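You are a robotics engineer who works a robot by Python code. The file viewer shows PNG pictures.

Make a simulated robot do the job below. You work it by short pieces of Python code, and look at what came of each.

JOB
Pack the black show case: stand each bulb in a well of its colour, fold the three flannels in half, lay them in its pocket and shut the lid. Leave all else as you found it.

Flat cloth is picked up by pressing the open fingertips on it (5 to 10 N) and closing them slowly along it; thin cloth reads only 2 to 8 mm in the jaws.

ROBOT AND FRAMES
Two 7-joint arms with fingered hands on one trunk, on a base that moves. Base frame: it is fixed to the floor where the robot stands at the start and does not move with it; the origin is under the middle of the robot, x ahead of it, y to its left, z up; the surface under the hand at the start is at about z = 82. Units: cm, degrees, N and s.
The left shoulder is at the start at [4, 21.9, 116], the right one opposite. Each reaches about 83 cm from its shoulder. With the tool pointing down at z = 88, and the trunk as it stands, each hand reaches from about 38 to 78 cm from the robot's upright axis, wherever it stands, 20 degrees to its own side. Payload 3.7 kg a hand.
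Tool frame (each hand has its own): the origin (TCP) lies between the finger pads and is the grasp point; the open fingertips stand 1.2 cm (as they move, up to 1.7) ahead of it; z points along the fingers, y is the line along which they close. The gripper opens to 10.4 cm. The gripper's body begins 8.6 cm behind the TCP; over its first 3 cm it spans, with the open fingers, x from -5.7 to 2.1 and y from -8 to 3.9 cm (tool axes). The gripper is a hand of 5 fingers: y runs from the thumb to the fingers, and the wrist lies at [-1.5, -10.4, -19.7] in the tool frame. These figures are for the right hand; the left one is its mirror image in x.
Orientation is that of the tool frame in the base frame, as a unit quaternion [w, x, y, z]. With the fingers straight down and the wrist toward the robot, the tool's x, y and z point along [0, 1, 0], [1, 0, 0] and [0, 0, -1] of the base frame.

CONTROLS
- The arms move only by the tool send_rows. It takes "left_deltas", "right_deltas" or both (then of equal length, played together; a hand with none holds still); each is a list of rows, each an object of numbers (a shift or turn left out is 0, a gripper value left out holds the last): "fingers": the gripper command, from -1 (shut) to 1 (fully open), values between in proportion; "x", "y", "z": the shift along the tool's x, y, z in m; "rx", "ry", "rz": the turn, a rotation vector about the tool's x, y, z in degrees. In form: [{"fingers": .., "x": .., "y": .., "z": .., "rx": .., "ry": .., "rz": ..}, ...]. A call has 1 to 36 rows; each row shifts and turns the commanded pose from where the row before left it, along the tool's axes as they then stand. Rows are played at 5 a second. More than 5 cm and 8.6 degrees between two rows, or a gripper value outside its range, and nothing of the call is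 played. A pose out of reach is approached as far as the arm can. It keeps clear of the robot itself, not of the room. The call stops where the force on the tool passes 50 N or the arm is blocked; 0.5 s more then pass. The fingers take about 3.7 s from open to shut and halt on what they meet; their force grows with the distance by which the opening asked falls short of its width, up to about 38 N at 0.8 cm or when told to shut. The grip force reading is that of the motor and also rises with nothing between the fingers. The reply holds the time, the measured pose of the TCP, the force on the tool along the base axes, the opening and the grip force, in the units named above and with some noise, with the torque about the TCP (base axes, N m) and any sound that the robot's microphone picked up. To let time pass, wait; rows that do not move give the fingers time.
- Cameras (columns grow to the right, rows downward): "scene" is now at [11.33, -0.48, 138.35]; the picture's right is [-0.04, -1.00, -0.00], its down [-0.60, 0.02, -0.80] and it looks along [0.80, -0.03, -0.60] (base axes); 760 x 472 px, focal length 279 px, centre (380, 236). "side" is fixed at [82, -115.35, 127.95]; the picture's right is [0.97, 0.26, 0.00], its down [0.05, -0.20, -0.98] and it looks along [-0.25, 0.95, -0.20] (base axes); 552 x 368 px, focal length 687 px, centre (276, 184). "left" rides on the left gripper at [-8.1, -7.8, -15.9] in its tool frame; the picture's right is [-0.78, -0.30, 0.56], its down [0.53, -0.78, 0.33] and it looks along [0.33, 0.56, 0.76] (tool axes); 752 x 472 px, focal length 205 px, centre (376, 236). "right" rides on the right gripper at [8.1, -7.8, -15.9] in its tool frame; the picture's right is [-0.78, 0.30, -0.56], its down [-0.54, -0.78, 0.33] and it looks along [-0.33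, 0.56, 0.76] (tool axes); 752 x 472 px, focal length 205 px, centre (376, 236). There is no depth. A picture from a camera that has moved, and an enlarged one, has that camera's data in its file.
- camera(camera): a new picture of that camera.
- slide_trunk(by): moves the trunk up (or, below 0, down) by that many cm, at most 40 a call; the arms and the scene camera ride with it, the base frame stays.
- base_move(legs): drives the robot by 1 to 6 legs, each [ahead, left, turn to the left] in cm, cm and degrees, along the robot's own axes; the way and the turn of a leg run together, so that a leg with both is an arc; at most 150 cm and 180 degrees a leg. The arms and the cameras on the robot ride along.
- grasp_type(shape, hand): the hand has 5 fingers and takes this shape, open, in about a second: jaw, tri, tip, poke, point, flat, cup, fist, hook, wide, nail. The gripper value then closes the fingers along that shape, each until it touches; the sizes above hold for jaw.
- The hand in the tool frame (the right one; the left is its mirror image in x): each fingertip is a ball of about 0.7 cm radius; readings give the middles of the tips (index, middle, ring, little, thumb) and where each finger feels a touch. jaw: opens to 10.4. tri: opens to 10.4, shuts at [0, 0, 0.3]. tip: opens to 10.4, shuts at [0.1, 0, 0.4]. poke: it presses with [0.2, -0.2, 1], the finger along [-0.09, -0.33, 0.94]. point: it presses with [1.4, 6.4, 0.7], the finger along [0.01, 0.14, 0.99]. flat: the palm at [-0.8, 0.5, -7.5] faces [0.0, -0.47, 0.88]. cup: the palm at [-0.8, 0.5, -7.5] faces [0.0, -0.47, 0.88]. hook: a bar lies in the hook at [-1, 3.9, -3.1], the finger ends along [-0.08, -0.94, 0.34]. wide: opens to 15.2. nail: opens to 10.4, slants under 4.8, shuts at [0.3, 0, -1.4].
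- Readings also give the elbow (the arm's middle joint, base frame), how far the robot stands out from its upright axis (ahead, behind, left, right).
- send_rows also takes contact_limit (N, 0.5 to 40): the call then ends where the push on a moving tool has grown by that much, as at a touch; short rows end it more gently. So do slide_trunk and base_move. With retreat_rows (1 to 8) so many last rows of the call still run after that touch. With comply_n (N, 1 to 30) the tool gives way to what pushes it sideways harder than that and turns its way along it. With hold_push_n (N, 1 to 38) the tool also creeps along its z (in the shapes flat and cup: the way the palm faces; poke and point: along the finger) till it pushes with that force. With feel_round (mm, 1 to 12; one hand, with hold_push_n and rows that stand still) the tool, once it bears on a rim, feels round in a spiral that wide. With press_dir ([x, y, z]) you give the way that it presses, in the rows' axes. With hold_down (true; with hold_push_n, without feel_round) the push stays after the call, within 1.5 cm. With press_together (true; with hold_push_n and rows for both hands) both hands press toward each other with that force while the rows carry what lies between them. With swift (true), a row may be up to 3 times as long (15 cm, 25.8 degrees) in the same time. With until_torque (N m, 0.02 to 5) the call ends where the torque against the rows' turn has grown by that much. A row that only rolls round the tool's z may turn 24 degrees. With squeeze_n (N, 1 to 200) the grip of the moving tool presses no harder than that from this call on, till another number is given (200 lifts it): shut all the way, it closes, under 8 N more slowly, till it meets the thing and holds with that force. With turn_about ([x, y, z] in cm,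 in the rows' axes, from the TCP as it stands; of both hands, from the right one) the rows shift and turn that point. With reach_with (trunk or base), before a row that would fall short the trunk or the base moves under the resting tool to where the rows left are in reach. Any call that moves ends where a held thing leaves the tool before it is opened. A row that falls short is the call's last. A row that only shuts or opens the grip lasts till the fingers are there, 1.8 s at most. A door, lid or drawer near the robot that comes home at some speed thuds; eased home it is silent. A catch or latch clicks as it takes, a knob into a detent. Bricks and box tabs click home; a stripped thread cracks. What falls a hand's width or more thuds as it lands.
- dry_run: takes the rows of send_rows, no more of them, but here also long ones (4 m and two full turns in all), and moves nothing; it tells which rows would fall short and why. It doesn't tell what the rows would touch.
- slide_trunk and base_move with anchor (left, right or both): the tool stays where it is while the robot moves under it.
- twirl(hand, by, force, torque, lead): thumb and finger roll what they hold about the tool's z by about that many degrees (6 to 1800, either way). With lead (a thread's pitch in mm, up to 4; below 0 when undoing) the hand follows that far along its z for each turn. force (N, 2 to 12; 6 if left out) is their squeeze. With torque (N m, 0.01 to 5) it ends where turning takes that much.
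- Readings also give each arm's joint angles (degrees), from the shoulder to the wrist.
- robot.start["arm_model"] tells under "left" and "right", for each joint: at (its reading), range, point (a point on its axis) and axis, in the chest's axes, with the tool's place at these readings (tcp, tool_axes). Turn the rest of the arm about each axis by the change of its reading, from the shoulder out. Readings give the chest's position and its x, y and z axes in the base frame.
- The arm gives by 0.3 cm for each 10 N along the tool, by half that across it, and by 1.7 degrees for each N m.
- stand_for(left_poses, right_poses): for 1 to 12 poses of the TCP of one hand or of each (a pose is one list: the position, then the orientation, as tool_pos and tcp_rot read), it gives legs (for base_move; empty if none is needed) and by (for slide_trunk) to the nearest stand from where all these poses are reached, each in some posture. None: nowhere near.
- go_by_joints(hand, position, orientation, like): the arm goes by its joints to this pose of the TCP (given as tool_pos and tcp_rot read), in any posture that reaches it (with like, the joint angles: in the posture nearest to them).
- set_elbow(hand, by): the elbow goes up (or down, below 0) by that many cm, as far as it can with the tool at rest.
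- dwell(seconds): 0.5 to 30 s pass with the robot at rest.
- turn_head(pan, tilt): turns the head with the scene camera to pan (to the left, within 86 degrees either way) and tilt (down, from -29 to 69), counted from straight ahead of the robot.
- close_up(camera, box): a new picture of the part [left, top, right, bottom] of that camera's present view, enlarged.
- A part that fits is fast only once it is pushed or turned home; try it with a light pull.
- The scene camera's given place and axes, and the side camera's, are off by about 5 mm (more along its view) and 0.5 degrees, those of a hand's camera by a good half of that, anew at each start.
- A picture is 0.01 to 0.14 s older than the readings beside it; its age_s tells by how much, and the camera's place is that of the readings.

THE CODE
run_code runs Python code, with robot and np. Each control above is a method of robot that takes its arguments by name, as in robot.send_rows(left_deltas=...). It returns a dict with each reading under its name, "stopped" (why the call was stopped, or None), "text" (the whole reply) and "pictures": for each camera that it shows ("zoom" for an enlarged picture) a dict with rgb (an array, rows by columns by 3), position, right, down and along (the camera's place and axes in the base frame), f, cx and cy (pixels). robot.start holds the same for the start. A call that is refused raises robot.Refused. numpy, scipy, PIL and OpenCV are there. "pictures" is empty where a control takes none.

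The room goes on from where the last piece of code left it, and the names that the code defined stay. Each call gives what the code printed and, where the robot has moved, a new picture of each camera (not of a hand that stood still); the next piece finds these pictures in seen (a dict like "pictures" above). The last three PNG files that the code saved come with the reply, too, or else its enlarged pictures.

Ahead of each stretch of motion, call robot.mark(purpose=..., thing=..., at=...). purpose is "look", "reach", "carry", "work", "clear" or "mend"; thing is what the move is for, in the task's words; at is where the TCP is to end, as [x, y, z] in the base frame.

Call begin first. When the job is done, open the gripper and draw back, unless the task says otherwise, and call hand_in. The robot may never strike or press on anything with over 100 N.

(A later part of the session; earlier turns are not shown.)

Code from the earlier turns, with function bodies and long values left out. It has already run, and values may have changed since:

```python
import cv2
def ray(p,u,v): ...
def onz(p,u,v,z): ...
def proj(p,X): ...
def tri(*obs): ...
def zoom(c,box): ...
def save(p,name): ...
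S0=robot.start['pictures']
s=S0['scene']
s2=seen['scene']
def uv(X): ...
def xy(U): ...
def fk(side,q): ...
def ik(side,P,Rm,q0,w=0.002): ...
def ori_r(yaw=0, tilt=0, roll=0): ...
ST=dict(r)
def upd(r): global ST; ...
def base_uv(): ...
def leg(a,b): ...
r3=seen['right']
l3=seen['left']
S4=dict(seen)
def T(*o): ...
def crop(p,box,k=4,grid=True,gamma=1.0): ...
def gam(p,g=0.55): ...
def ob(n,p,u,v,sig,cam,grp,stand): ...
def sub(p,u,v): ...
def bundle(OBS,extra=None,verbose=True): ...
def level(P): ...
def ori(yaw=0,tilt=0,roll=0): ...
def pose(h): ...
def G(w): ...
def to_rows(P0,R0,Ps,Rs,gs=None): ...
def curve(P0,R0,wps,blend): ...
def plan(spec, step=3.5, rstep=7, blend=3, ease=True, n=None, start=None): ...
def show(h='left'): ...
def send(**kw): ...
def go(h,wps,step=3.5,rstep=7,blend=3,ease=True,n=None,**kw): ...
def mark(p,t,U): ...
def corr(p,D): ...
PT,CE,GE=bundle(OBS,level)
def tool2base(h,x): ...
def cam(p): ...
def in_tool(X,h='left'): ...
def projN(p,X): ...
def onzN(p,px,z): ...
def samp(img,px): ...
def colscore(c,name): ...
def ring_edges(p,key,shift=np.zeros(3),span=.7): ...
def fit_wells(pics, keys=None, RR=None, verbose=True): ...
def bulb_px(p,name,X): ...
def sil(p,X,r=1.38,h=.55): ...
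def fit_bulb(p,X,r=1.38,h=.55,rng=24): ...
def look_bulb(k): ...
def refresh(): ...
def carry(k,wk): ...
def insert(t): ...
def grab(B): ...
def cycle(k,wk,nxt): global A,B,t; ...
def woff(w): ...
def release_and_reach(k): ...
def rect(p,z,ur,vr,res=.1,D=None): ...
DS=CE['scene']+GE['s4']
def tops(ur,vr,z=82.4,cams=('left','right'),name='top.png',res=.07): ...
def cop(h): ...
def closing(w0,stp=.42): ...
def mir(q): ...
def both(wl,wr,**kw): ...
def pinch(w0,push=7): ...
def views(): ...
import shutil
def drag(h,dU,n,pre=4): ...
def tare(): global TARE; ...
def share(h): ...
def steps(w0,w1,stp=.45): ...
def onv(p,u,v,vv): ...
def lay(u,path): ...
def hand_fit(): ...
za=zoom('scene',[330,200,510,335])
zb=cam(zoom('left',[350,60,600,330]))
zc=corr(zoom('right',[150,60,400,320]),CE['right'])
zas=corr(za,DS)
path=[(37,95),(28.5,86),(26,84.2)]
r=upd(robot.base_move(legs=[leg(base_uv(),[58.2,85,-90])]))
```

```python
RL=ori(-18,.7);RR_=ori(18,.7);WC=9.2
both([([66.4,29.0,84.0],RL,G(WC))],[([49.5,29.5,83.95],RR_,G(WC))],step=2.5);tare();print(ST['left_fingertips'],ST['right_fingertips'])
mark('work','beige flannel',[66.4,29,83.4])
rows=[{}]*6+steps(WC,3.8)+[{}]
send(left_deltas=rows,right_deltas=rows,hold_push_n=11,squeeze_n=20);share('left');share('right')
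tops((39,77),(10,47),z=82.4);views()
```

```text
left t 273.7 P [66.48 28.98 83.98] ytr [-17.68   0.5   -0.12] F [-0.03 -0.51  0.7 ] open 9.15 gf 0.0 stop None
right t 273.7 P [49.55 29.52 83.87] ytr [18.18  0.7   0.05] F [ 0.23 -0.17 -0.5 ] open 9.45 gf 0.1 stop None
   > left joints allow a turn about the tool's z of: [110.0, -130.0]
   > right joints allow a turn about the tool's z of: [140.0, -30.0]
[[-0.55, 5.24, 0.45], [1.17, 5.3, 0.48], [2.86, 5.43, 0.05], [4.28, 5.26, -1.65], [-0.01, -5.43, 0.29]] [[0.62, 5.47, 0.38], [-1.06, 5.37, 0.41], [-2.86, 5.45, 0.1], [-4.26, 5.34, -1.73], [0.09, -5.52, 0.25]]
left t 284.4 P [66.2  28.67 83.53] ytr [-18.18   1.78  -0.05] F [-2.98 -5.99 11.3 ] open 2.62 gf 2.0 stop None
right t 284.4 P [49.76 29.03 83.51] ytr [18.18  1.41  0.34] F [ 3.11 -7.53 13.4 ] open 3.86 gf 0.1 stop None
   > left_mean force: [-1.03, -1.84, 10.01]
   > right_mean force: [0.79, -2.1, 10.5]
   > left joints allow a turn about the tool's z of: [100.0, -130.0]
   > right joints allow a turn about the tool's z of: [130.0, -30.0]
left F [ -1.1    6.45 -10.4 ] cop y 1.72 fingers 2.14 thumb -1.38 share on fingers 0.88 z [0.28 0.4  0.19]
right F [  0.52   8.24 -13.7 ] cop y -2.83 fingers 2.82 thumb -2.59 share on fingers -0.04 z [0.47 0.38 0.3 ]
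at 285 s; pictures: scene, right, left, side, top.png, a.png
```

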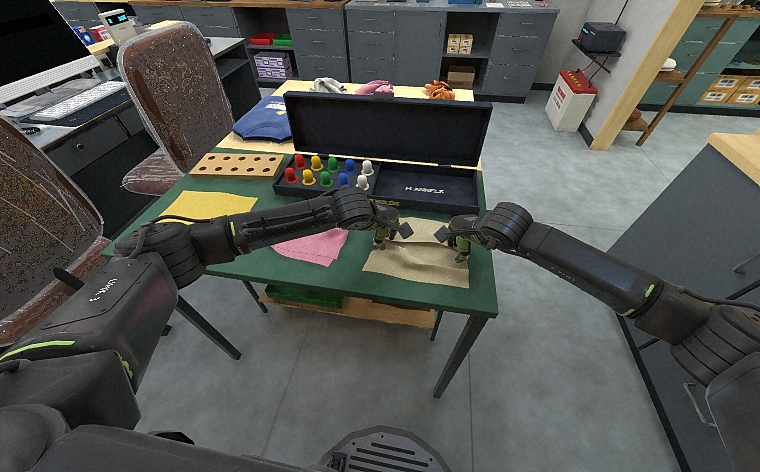

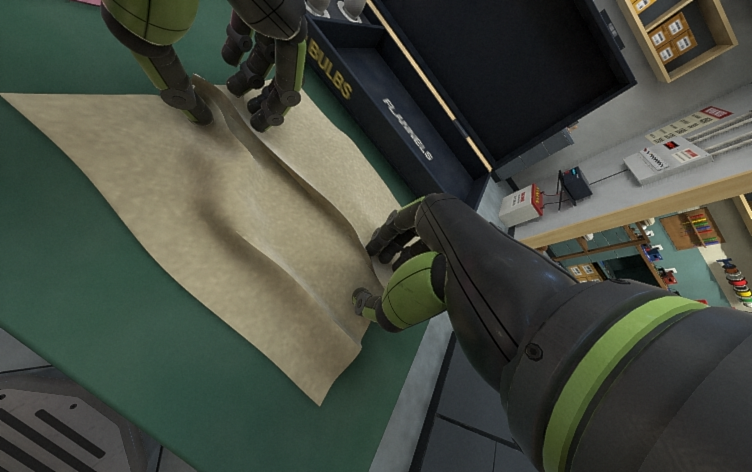

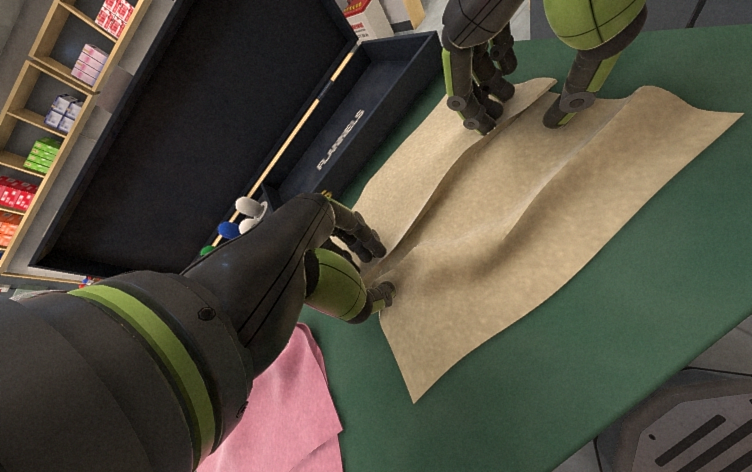

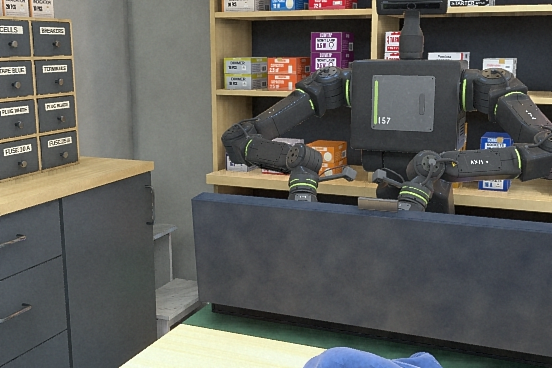

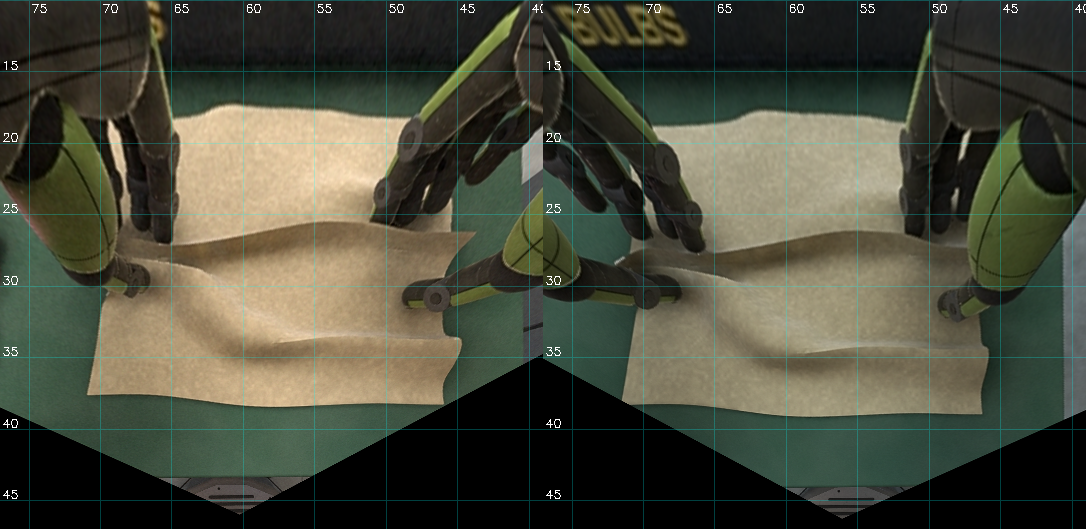

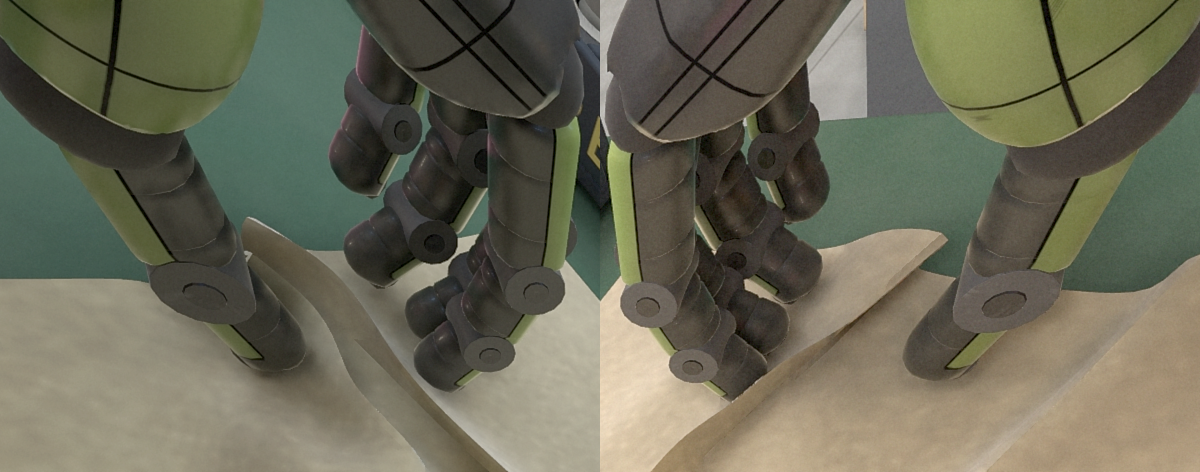

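```python
rows=[dict(fingers=-1,z=2e-5)]+[{}]*5
send(left_deltas=rows,right_deltas=rows,hold_push_n=8,squeeze_n=15);print(ST['left_fingertips'],ST['right_fingertips'])
tops((39,77),(10,47),z=82.4);views()
```

```text
left t 287.1 P [66.24 28.81 83.45] ytr [-18.04   1.33  -0.16] F [-0.7  -3.54  9.5 ] open 1.24 gf 15.1 stop None
right t 287.1 P [49.72 29.15 83.35] ytr [18.3   1.72 -0.04] F [ 2.54 -4.99  8.9 ] open 1.78 gf 15.6 stop None
   > left_mean force: [-2.77, -4.19, 8.06]
   > right_mean force: [2.07, -4.47, 7.16]
   > left joints allow a turn about the tool's z of: [110.0, -130.0]
   > right joints allow a turn about the tool's z of: [130.0, -30.0]
[[-0.54, 1.21, 0.26], [1.11, 1.14, 0.38], [2.65, 0.93, 0.12], [4.29, 1.1, -1.32], [-0.11, -0.06, -0.08]] [[0.52, 1.22, 0.23], [-1.09, 1.69, 0.32], [-2.78, 1.14, 0.0], [-4.29, 1.42, -1.18], [0.22, -0.35, -0.1]]
at 287 s; pictures: scene, right, left, side, top.png, a.png
```

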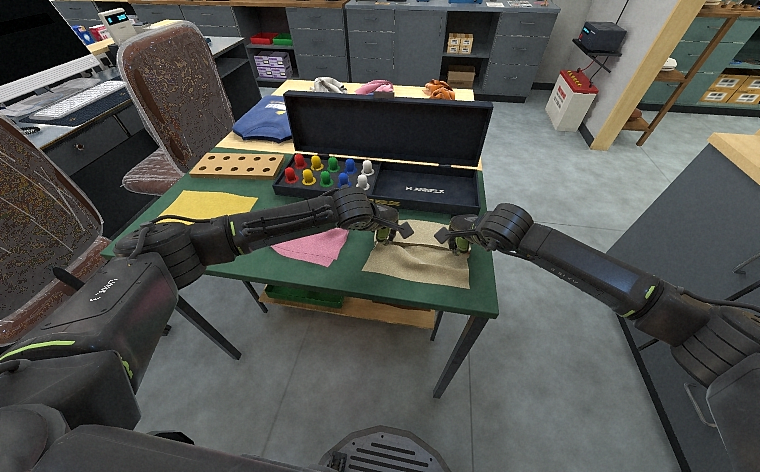

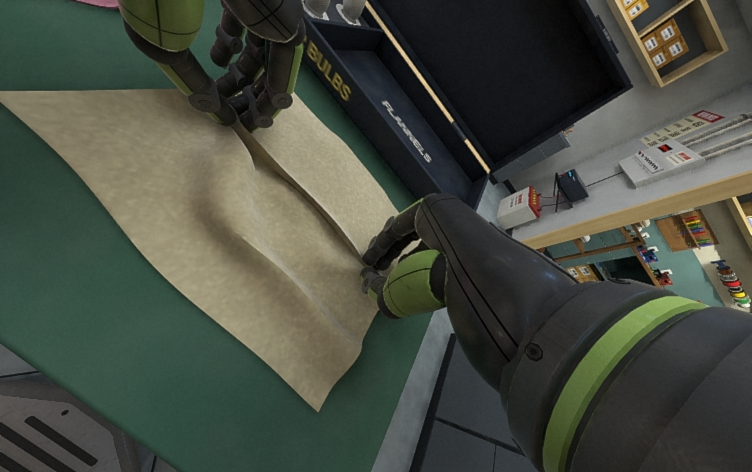

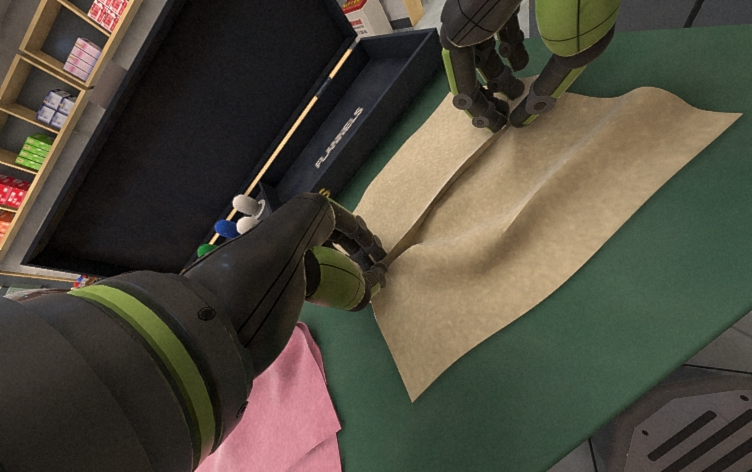

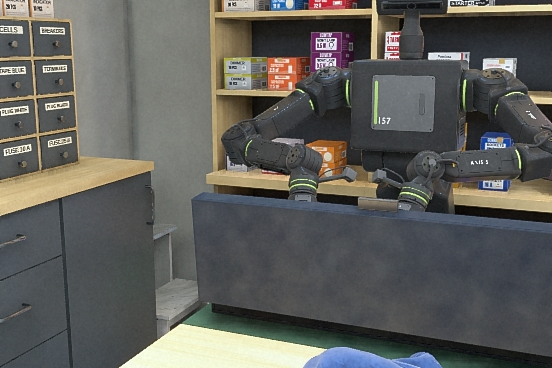

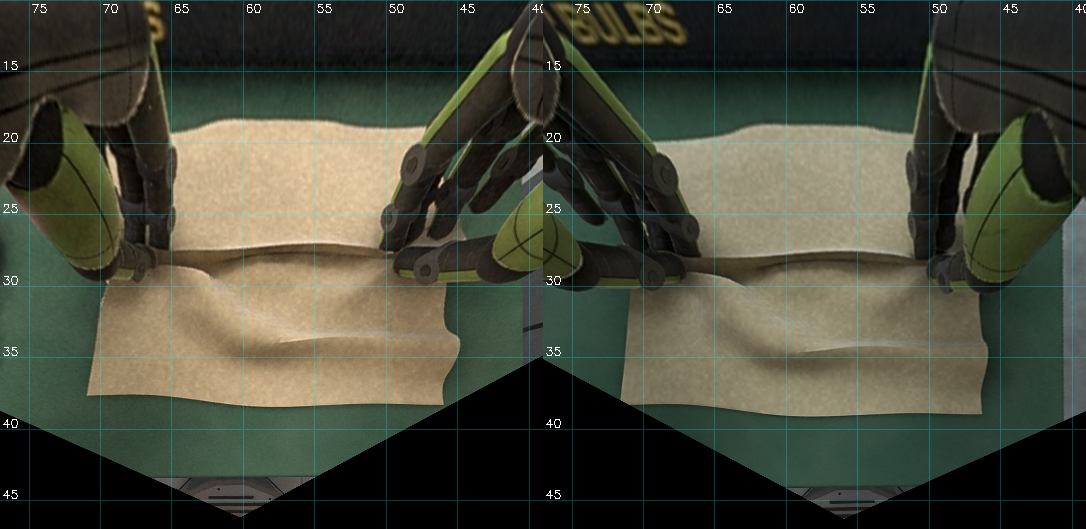

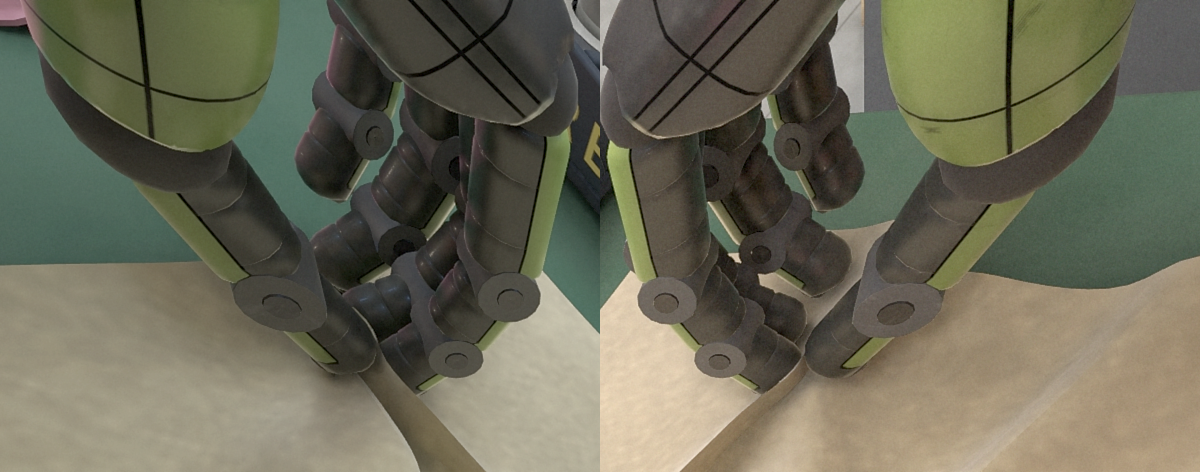

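```python
RL=ori(-18,0);RR_=ori(18,0)
mark('work','beige flannel',[66.7,38,99])
both([([66.4,29.2,87],RL),([66.7,31,93],RL),([66.7,38,99],RL)],[([49.5,29.6,87],RR_),([49.2,31.4,93],RR_),([49.2,38.4,99],RR_)],step=1.8,blend=3)
za=zoom('scene',[330,200,510,335]);save(za,'b.png');save(gam(zoom('right',[150,60,400,320]),.7),'c.png');save(gam(zoom('left',[350,60,600,330]),.7),'d.png')
```

```text
left t 290.1 P [66.77 38.01 98.49] ytr [-17.93  -0.55   0.34] F [-1.41 -0.71 -0.1 ] open 0.73 gf 15.0 stop None
right t 290.1 P [49.2  38.53 98.45] ytr [17.96 -1.15 -0.02] F [ 2.01 -0.62 -0.6 ] open 0.43 gf 14.8 stop None
   > left joints allow a turn about the tool's z of: [210.0, -150.0]
   > right joints allow a turn about the tool's z of: [320.0, -30.0]
at 291 s; pictures: scene, right, left, side, b.png, c.png, d.png
```

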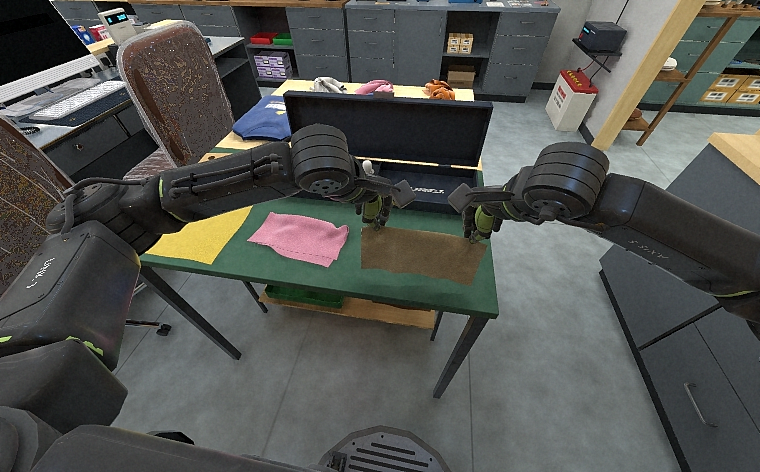

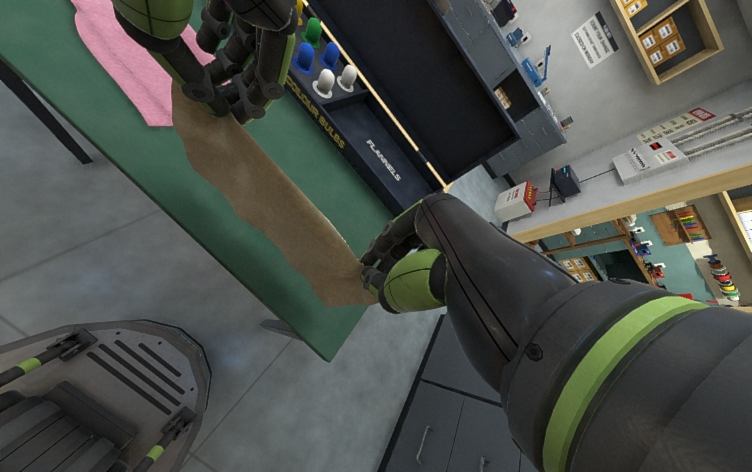

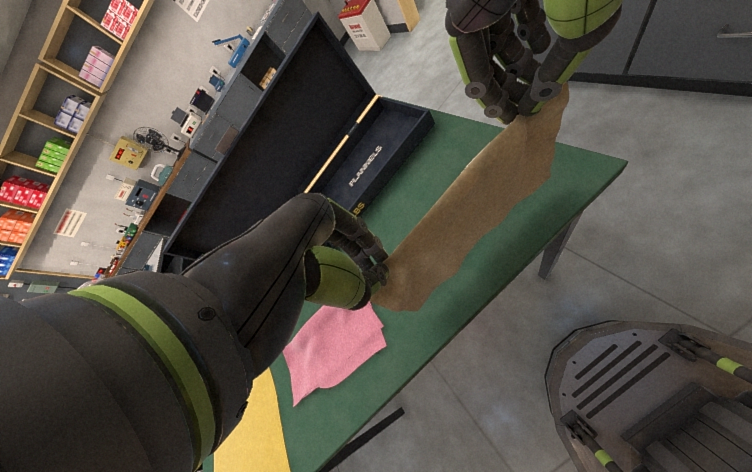

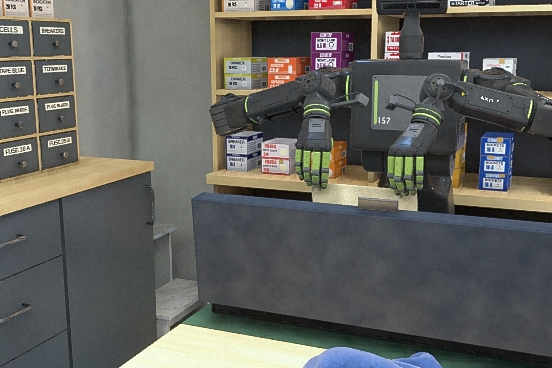

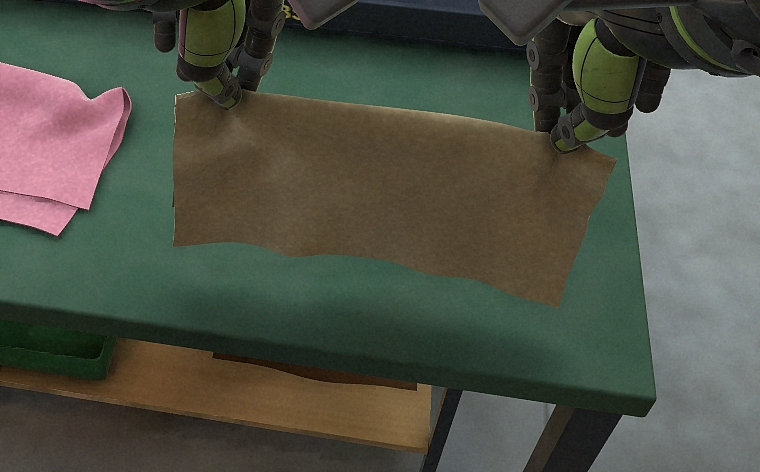

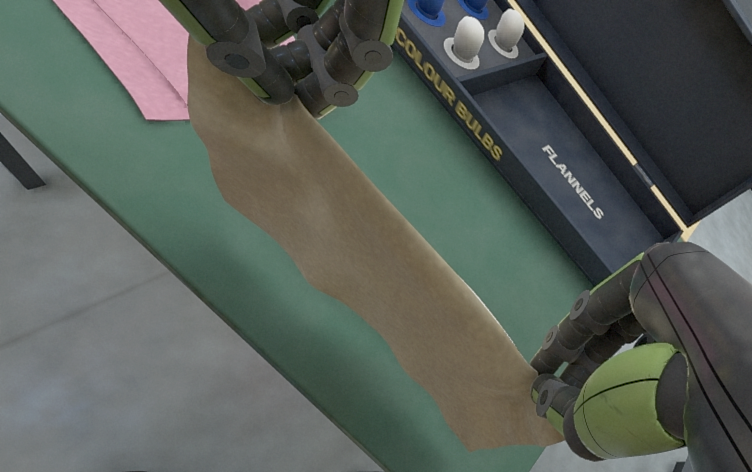

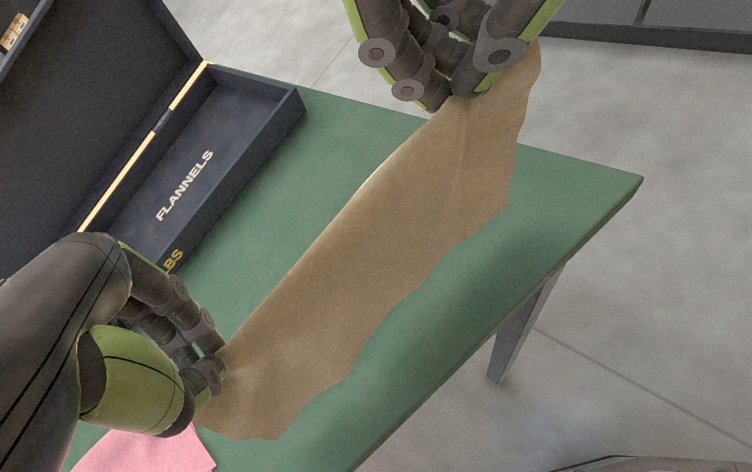

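```python
zb=cam(zoom('left',[350,60,600,330]));zc=corr(zoom('right',[150,60,400,320]),CE['right']);zas=corr(za,DS)
print('near right',T((zas,558,307),(zb,507,203),(zc,466,451)),'near left',T((zas,174,246),(zb,281,438),(zc,224,198)))
for px in [(174,246),(172,205),(176,96),(380,108),(380,258),(615,160),(558,307)]: print(px,onv(zas,*px,37.7))
save(gam(zoom('scene',[350,210,400,280]),.6),'a.png');save(gam(zoom('scene',[450,225,500,295]),.6),'b.png');save(zoom('side',[290,150,440,230]),'c.png')
```

```text
near right (array([46.4 , 39.38, 84.38]), [0.21, 0.58, 0.5]) near left (array([70.55, 39.58, 85.47]), [0.27, 0.53, 0.36])
(174, 246) [71.28 37.7  82.2 ]
(172, 205) [71.12 37.7  86.84]
(176, 96) [70.21 37.7  97.2 ]
(380, 108) [58.77 37.7  98.26]
(380, 258) [57.44 37.7  84.23]
(615, 160) [45.92 37.7  96.45]
(558, 307) [45.58 37.7  81.56]
at 292 s; pictures: a.png, b.png, c.png
```

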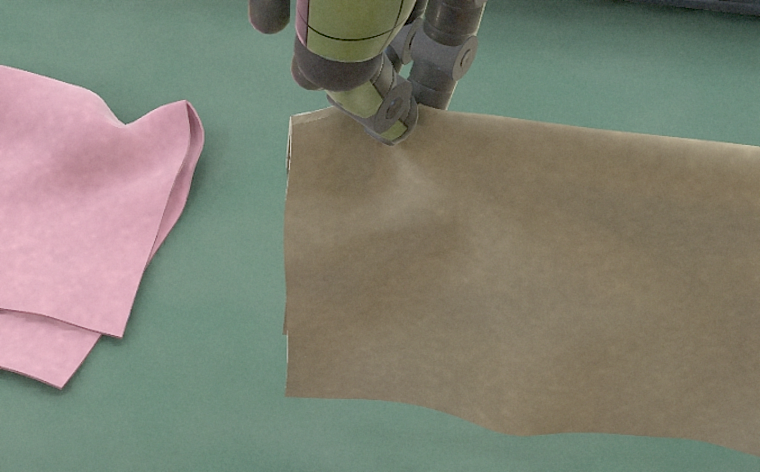

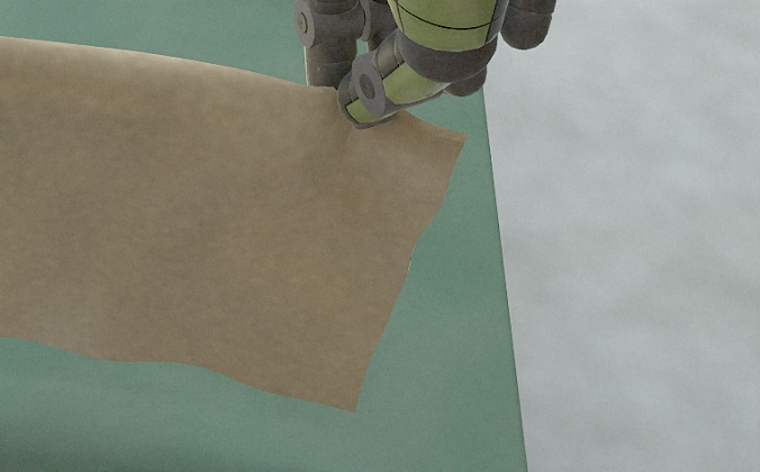

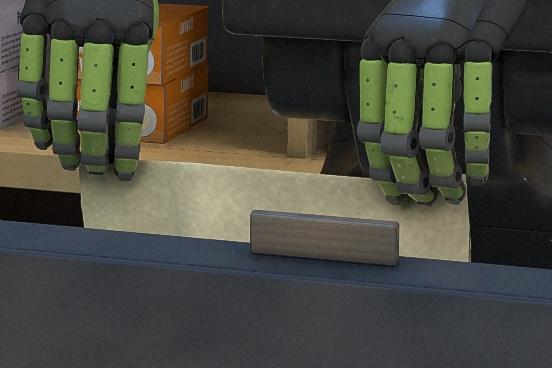

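```python
mark('work','beige flannel',[66.5,24.5,84.3])
path=[(37,96.3),(27,86.3),(24.5,84.3)]
both([([66.5,v,z],RL) for v,z in path],[([49.4,v+.4,z],RR_) for v,z in path],step=1.6,blend=1.5)
views();shutil.copy('a.png','c.png')
mark('clear','beige flannel',[66.5,29,92])
send(left_deltas=[dict(fingers=G(4))],right_deltas=[dict(fingers=G(4))])
both([([66.5,24.3,87.5],None),([66.5,29,92],None,G(9.2))],[([49.4,24.7,87.5],None),([49.4,29.5,92],None,G(9.2))],step=2.5,blend=2)
tops((39,77),(10,47),z=82.6);save(zoom('scene',[345,205,495,305]),'a.png')
```

```text
left t 295.4 P [66.42 24.54 84.3 ] ytr [-18.04  -0.22  -0.05] F [-0.32 -0.55  0.3 ] open 0.7 gf 15.3 stop None
right t 295.4 P [49.42 24.87 84.34] ytr [17.96  0.09 -0.24] F [ 0.65 -0.31 -0.5 ] open 0.43 gf 15.3 stop None
   > left joints allow a turn about the tool's z of: [80.0, -100.0]
   > right joints allow a turn about the tool's z of: [110.0, -20.0]
left t 296.5 P [66.45 24.55 84.32] ytr [-18.04  -0.22  -0.05] F [-0.11 -0.62  0.3 ] open 3.97 gf 0.1 stop None
right t 296.5 P [49.38 24.87 84.37] ytr [17.96  0.09 -0.24] F [ 0.37 -0.45 -0.4 ] open 4.02 gf 0.2 stop None
   > left_mean force: [-0.26, -0.64, 0.37]
   > right_mean force: [0.46, -0.43, -0.48]
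   > left joints allow a turn about the tool's z of: [80.0, -100.0]
   > right joints allow a turn about the tool's z of: [110.0, -20.0]
left t 298.2 P [66.52 29.01 92.02] ytr [-18.04  -0.14   0.09] F [-0.06 -1.02  0.2 ] open 9.34 gf 0.0 stop None
right t 298.2 P [49.36 29.46 91.95] ytr [17.96  0.09 -0.24] F [ 0.48 -0.54 -0.7 ] open 9.29 gf 0.1 stop None
   > left joints allow a turn about the tool's z of: [110.0, -140.0]
   > right joints allow a turn about the tool's z of: [140.0, -20.0]
at 298 s; pictures: scene, right, left, side, c.png, top.png, a.png
```

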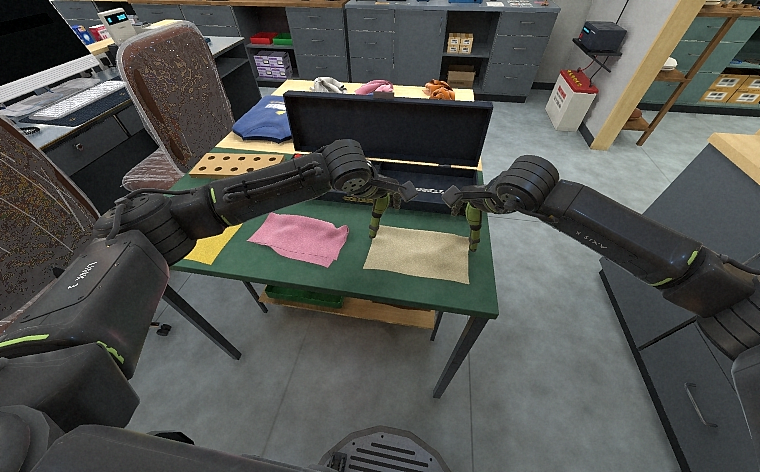

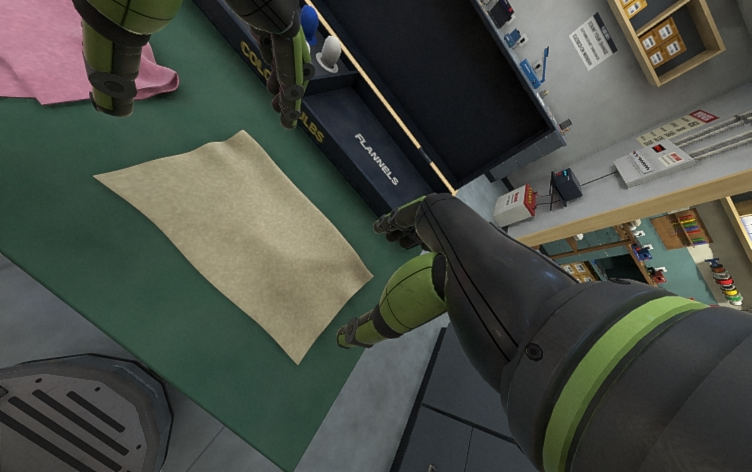

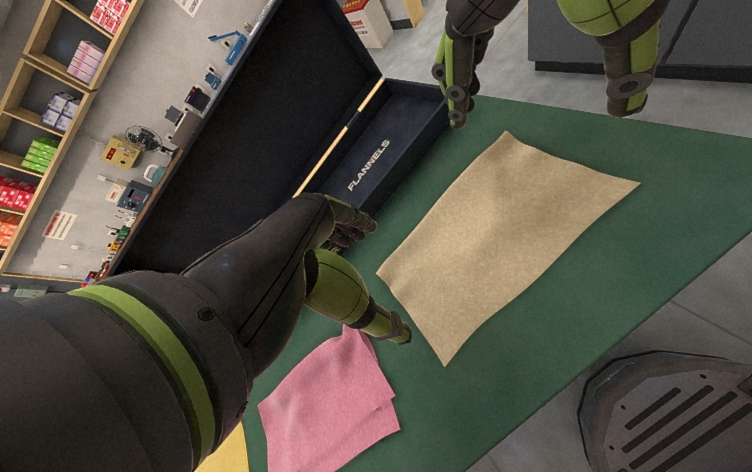

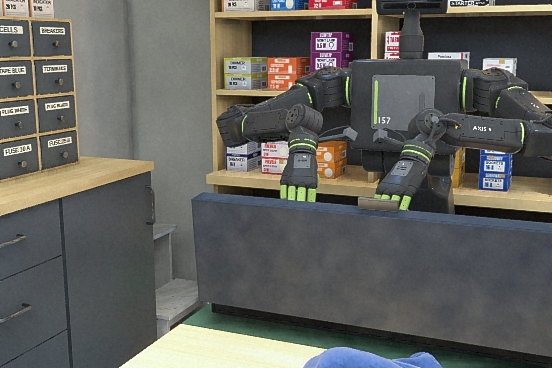

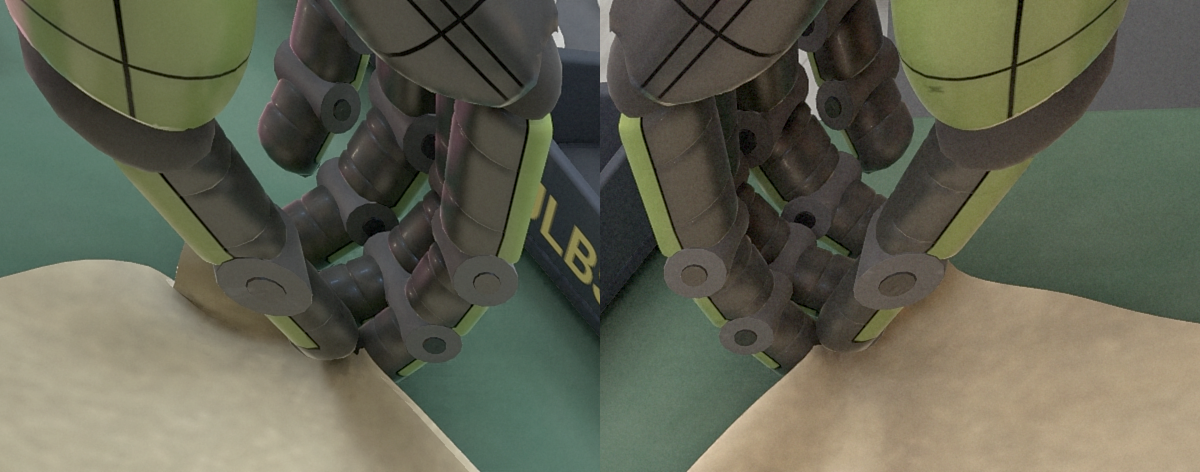

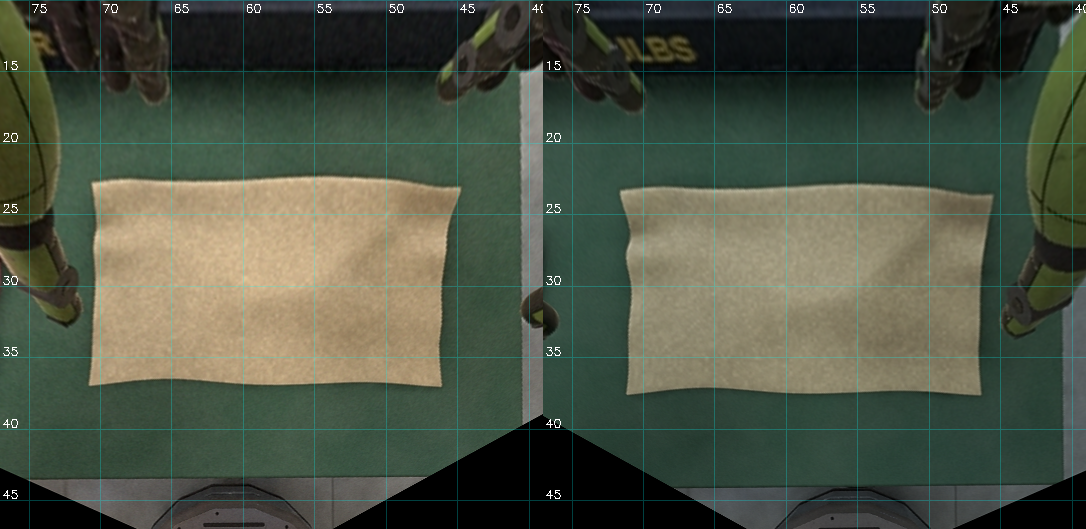

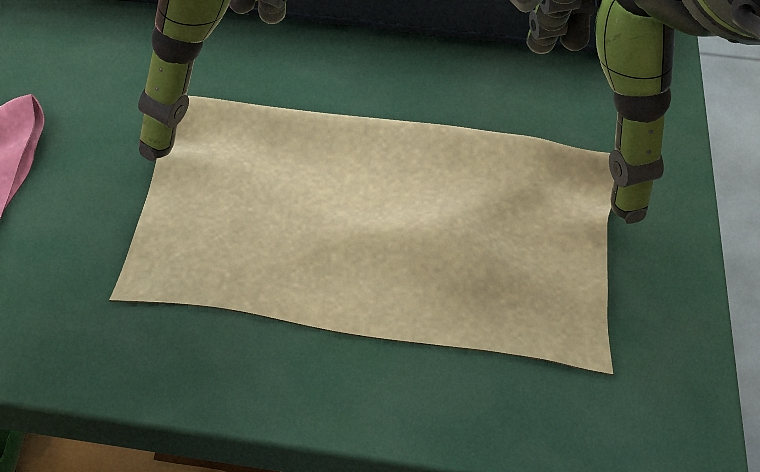

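```python
sn=seen['scene']
print('chair1 back top',T((s,378,93),(sn,12,128)),T((s,386,150),(sn,100,255)))
print('chair1 seat',T((s2,476,283),(s,201,355)))
for z in (45,50,55): print(z,uv(onz(l3,400,120,z)),uv(onz(S4['scene'],143,295,z)))
print('chair2',T((s,445,100),(sn,118,62)),T((s,535,98),(sn,192,26)))
print(ST['left_elbow'],uv(ST['left_elbow']),ST['stands out'])
save(zoom('scene',[0,0,300,400]),'a.png');save(crop(s,(280,60,560,220),3),'b.png');save(crop(l3,(280,0,520,200),3),'c.png')
```

```text
chair1 back top (array([170.11,  20.71, 105.96]), [5.43, 5.43]) (array([174.84,  23.51,  67.77]), [13.94, 13.94])
chair1 seat (array([39.96, 43.18, 82.16]), [0.33, 0.33])
45 [179.45  53.82  45.  ] [185.85  19.75  45.  ]
50 [171.91  54.44  50.  ] [180.62  21.75  50.  ]
55 [164.37  55.05  55.  ] [175.39  23.76  55.  ]
chair2 (array([165.91, -14.68, 107.73]), [1.67, 1.67]) (array([166.97, -57.68, 109.22]), [1.7, 1.7])
[102.49, 40.39, 108.59] [ 95.68  54.6  108.59] [64.0, 34.0, 45.0, 45.0]
at 298 s; pictures: a.png, b.png, c.png
```

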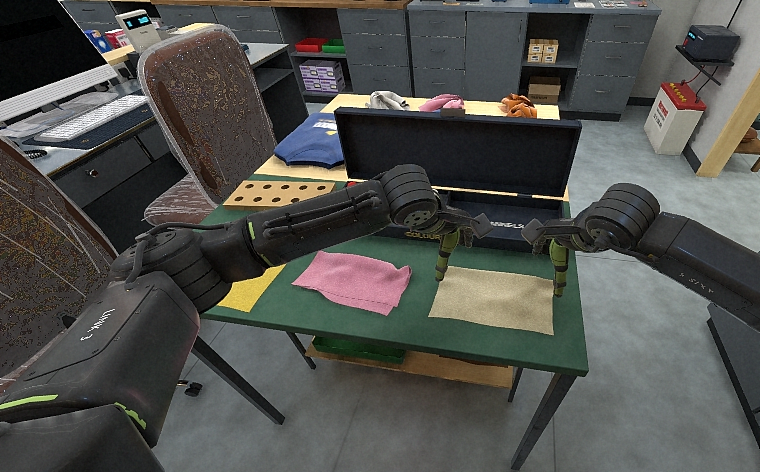

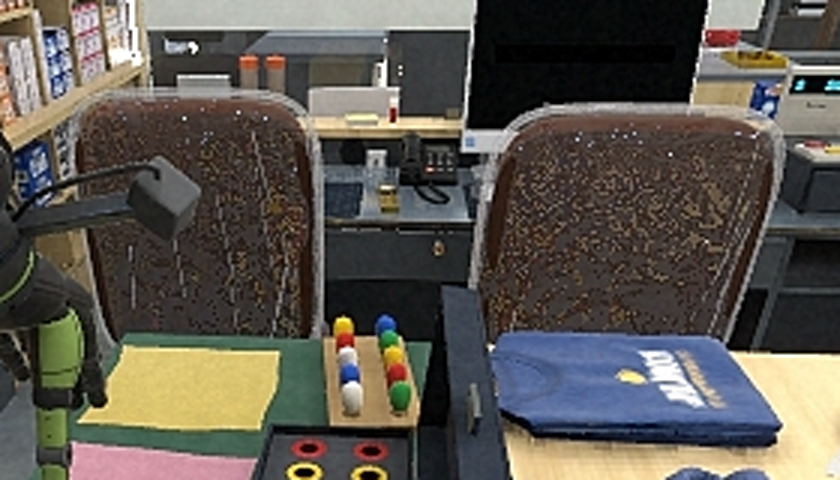

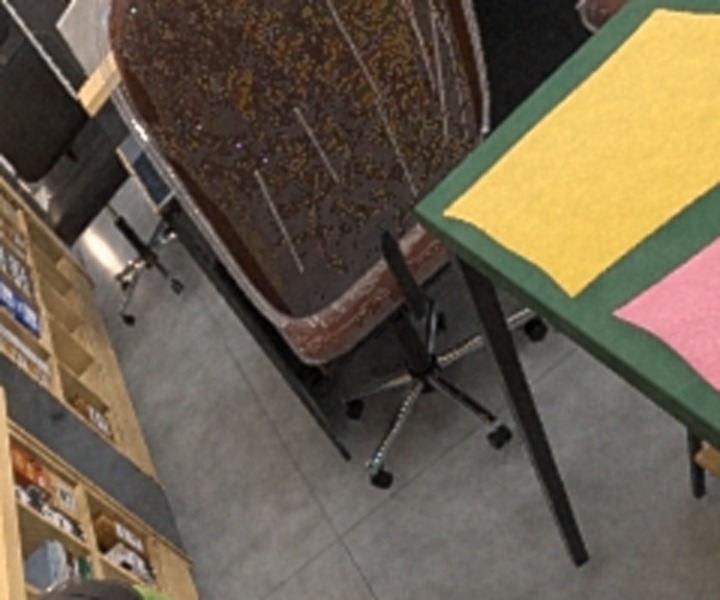

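```python
import glob,os
print(sorted(os.listdir('.'))[:12],len(os.listdir('.')))
# chair 1 outline from the start picture, cut by planes u=const, checked in the other views
out=[(303,108),(310,94),(325,89),(350,89),(375,92),(385,103),(388,130),(387,165)]
def onu(p,u,v,uu):
    o,d=ray(p,u,v);o=uv(o);d=uv(d);return o+d*(uu-o[0])/d[0]
ims=[]
for pic in (sn,S4['scene'],S0['left'],r3):
    im=np.asarray(pic['rgb']).astype(np.uint8).copy()
    for uu,col in ((155,(255,0,0)),(165,(0,255,0)),(175,(0,255,255))):
        px,w=projN(pic,np.array([xy(onu(s,*p,uu)) for p in out]));cv2.polylines(im,[px.astype(np.int32)],False,col,1)
    ims.append(im[:, :752])
save(np.vstack([np.hstack(ims[:2]),np.hstack(ims[2:])]),'a.png')
print([onu(s,*p,165).round(0) for p in out])
qL=np.array(ST['left_joint angles']);qR=np.array(ST['right_joint angles'])
for u0,v0 in [(120,85),(114,88),(110,88),(106,88),(104,86)]:
    o=[]
    for z in (83.5,98):
        a,e=ik('left',np.array([v0-29.5,128.7-u0,z-116]),ori_r(-18,0),qL);b,e2=ik('right',np.array([v0-29.5,111.7-u0,z-116]),ori_r(18,0),qR)
        el=fk('left',a)[2][3];o.append((np.array([u0+el[1],v0-el[0],el[2]+116]).round(0),round(e,2),b.round(0),round(e2,2)))
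    print(u0,v0,o)
```

```text
['.link', '.mark', '.new', '.shown', 'a.png', 'a1.png', 'a2.png', 'a3.png', 'a4.png', 'a5.png', 'b.png', 'b1.png'] 24
[array([165.,  59., 104.]), array([165.,  54., 111.]), array([165.,  46., 114.]), array([165.,  33., 114.]), array([165.,  20., 113.]), array([165.,  15., 108.]), array([165.,  13.,  94.]), array([165.,  14.,  75.])]
120 85 [(array([157.,  56., 104.]), np.float64(0.0), array([  62.,   31.,  -75.,   93., -139.,   63., -134.]), np.float64(0.0)), (array([158.,  54., 111.]), np.float64(0.0), array([  76.,   32.,  -68.,   98., -125.,   78., -137.]), np.float64(0.0))]
114 88 [(array([154.,  60., 105.]), np.float64(0.0), array([  65.,   20.,  -76.,   80., -139.,   63., -135.]), np.float64(0.0)), (array([154.,  59., 111.]), np.float64(0.0), array([  78.,   20.,  -70.,   85., -128.,   77., -137.]), np.float64(0.0))]
110 88 [(array([152.,  62., 106.]), np.float64(0.0), array([  66.,   13.,  -77.,   75., -141.,   64., -133.]), np.float64(0.0)), (array([152.,  60., 111.]), np.float64(0.0), array([  79.,   14.,  -71.,   81., -129.,   78., -135.]), np.float64(0.0))]
106 88 [(array([150.,  63., 106.]), np.float64(0.0), array([  67.,    7.,  -78.,   70., -142.,   64., -131.]), np.float64(0.0)), (array([150.,  62., 111.]), np.float64(0.0), array([  80.,    7.,  -72.,   75., -131.,   78., -134.]), np.float64(0.0))]
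104 86 [(array([150.,  63., 107.]), np.float64(0.0), array([  66.,    5.,  -78.,   73., -144.,   67., -127.]), np.float64(0.0)), (array([150.,  62., 112.]), np.float64(0.0), array([  80.,    6.,  -72.,   78., -132.,   80., -130.]), np.float64(0.0))]
at 298 s; pictures: a.png
```

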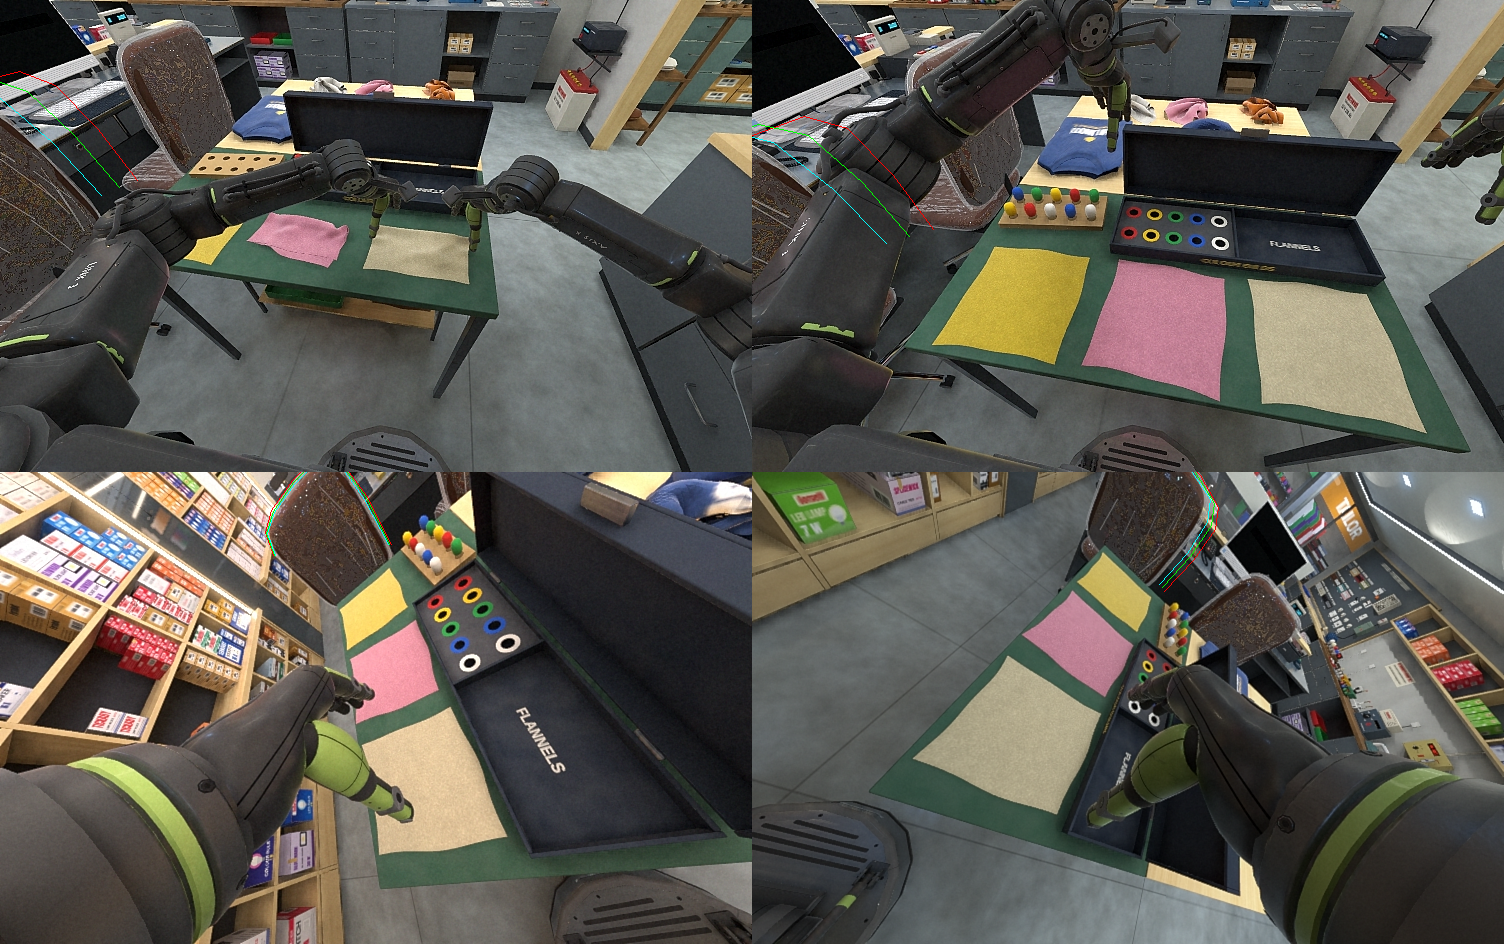

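```python
mark('reach','yellow flannel',[128.6,29.6,83.5])
r=upd(robot.base_move(legs=[leg(base_uv(),[113,86.5,-90])]));print(r['stopped'],base_uv())
RL=ori(-18,.7);RR_=ori(18,.7)
both([([128.6,29.6,88.5],RL)],[([111.7,29.6,88.5],RR_)],step=3);print(uv(ST['left_elbow']),ST['right_joint angles'])
tops((101,139),(10,47),z=82.4)
```

```text
None [113.25  87.4  -90.3 ]
left t 303.6 P [128.81  29.59  88.47] ytr [-18.04   0.7    0.04] F [ 0.16 -0.38  0.3 ] open 9.34 gf 0.1 stop None
right t 303.6 P [111.91  29.61  88.46] ytr [18.07  0.46 -0.04] F [ 0.28 -0.57 -0.3 ] open 9.29 gf 0.2 stop None
   > left joints allow a turn about the tool's z of: [110.0, -140.0]
   > right joints allow a turn about the tool's z of: [100.0, -30.0]
[154.76  59.68 107.39] [68.8, 20.3, -75.0, 86.8, -137.6, 69.4, -131.7]
at 304 s; pictures: scene, right, left, side, top.png
```

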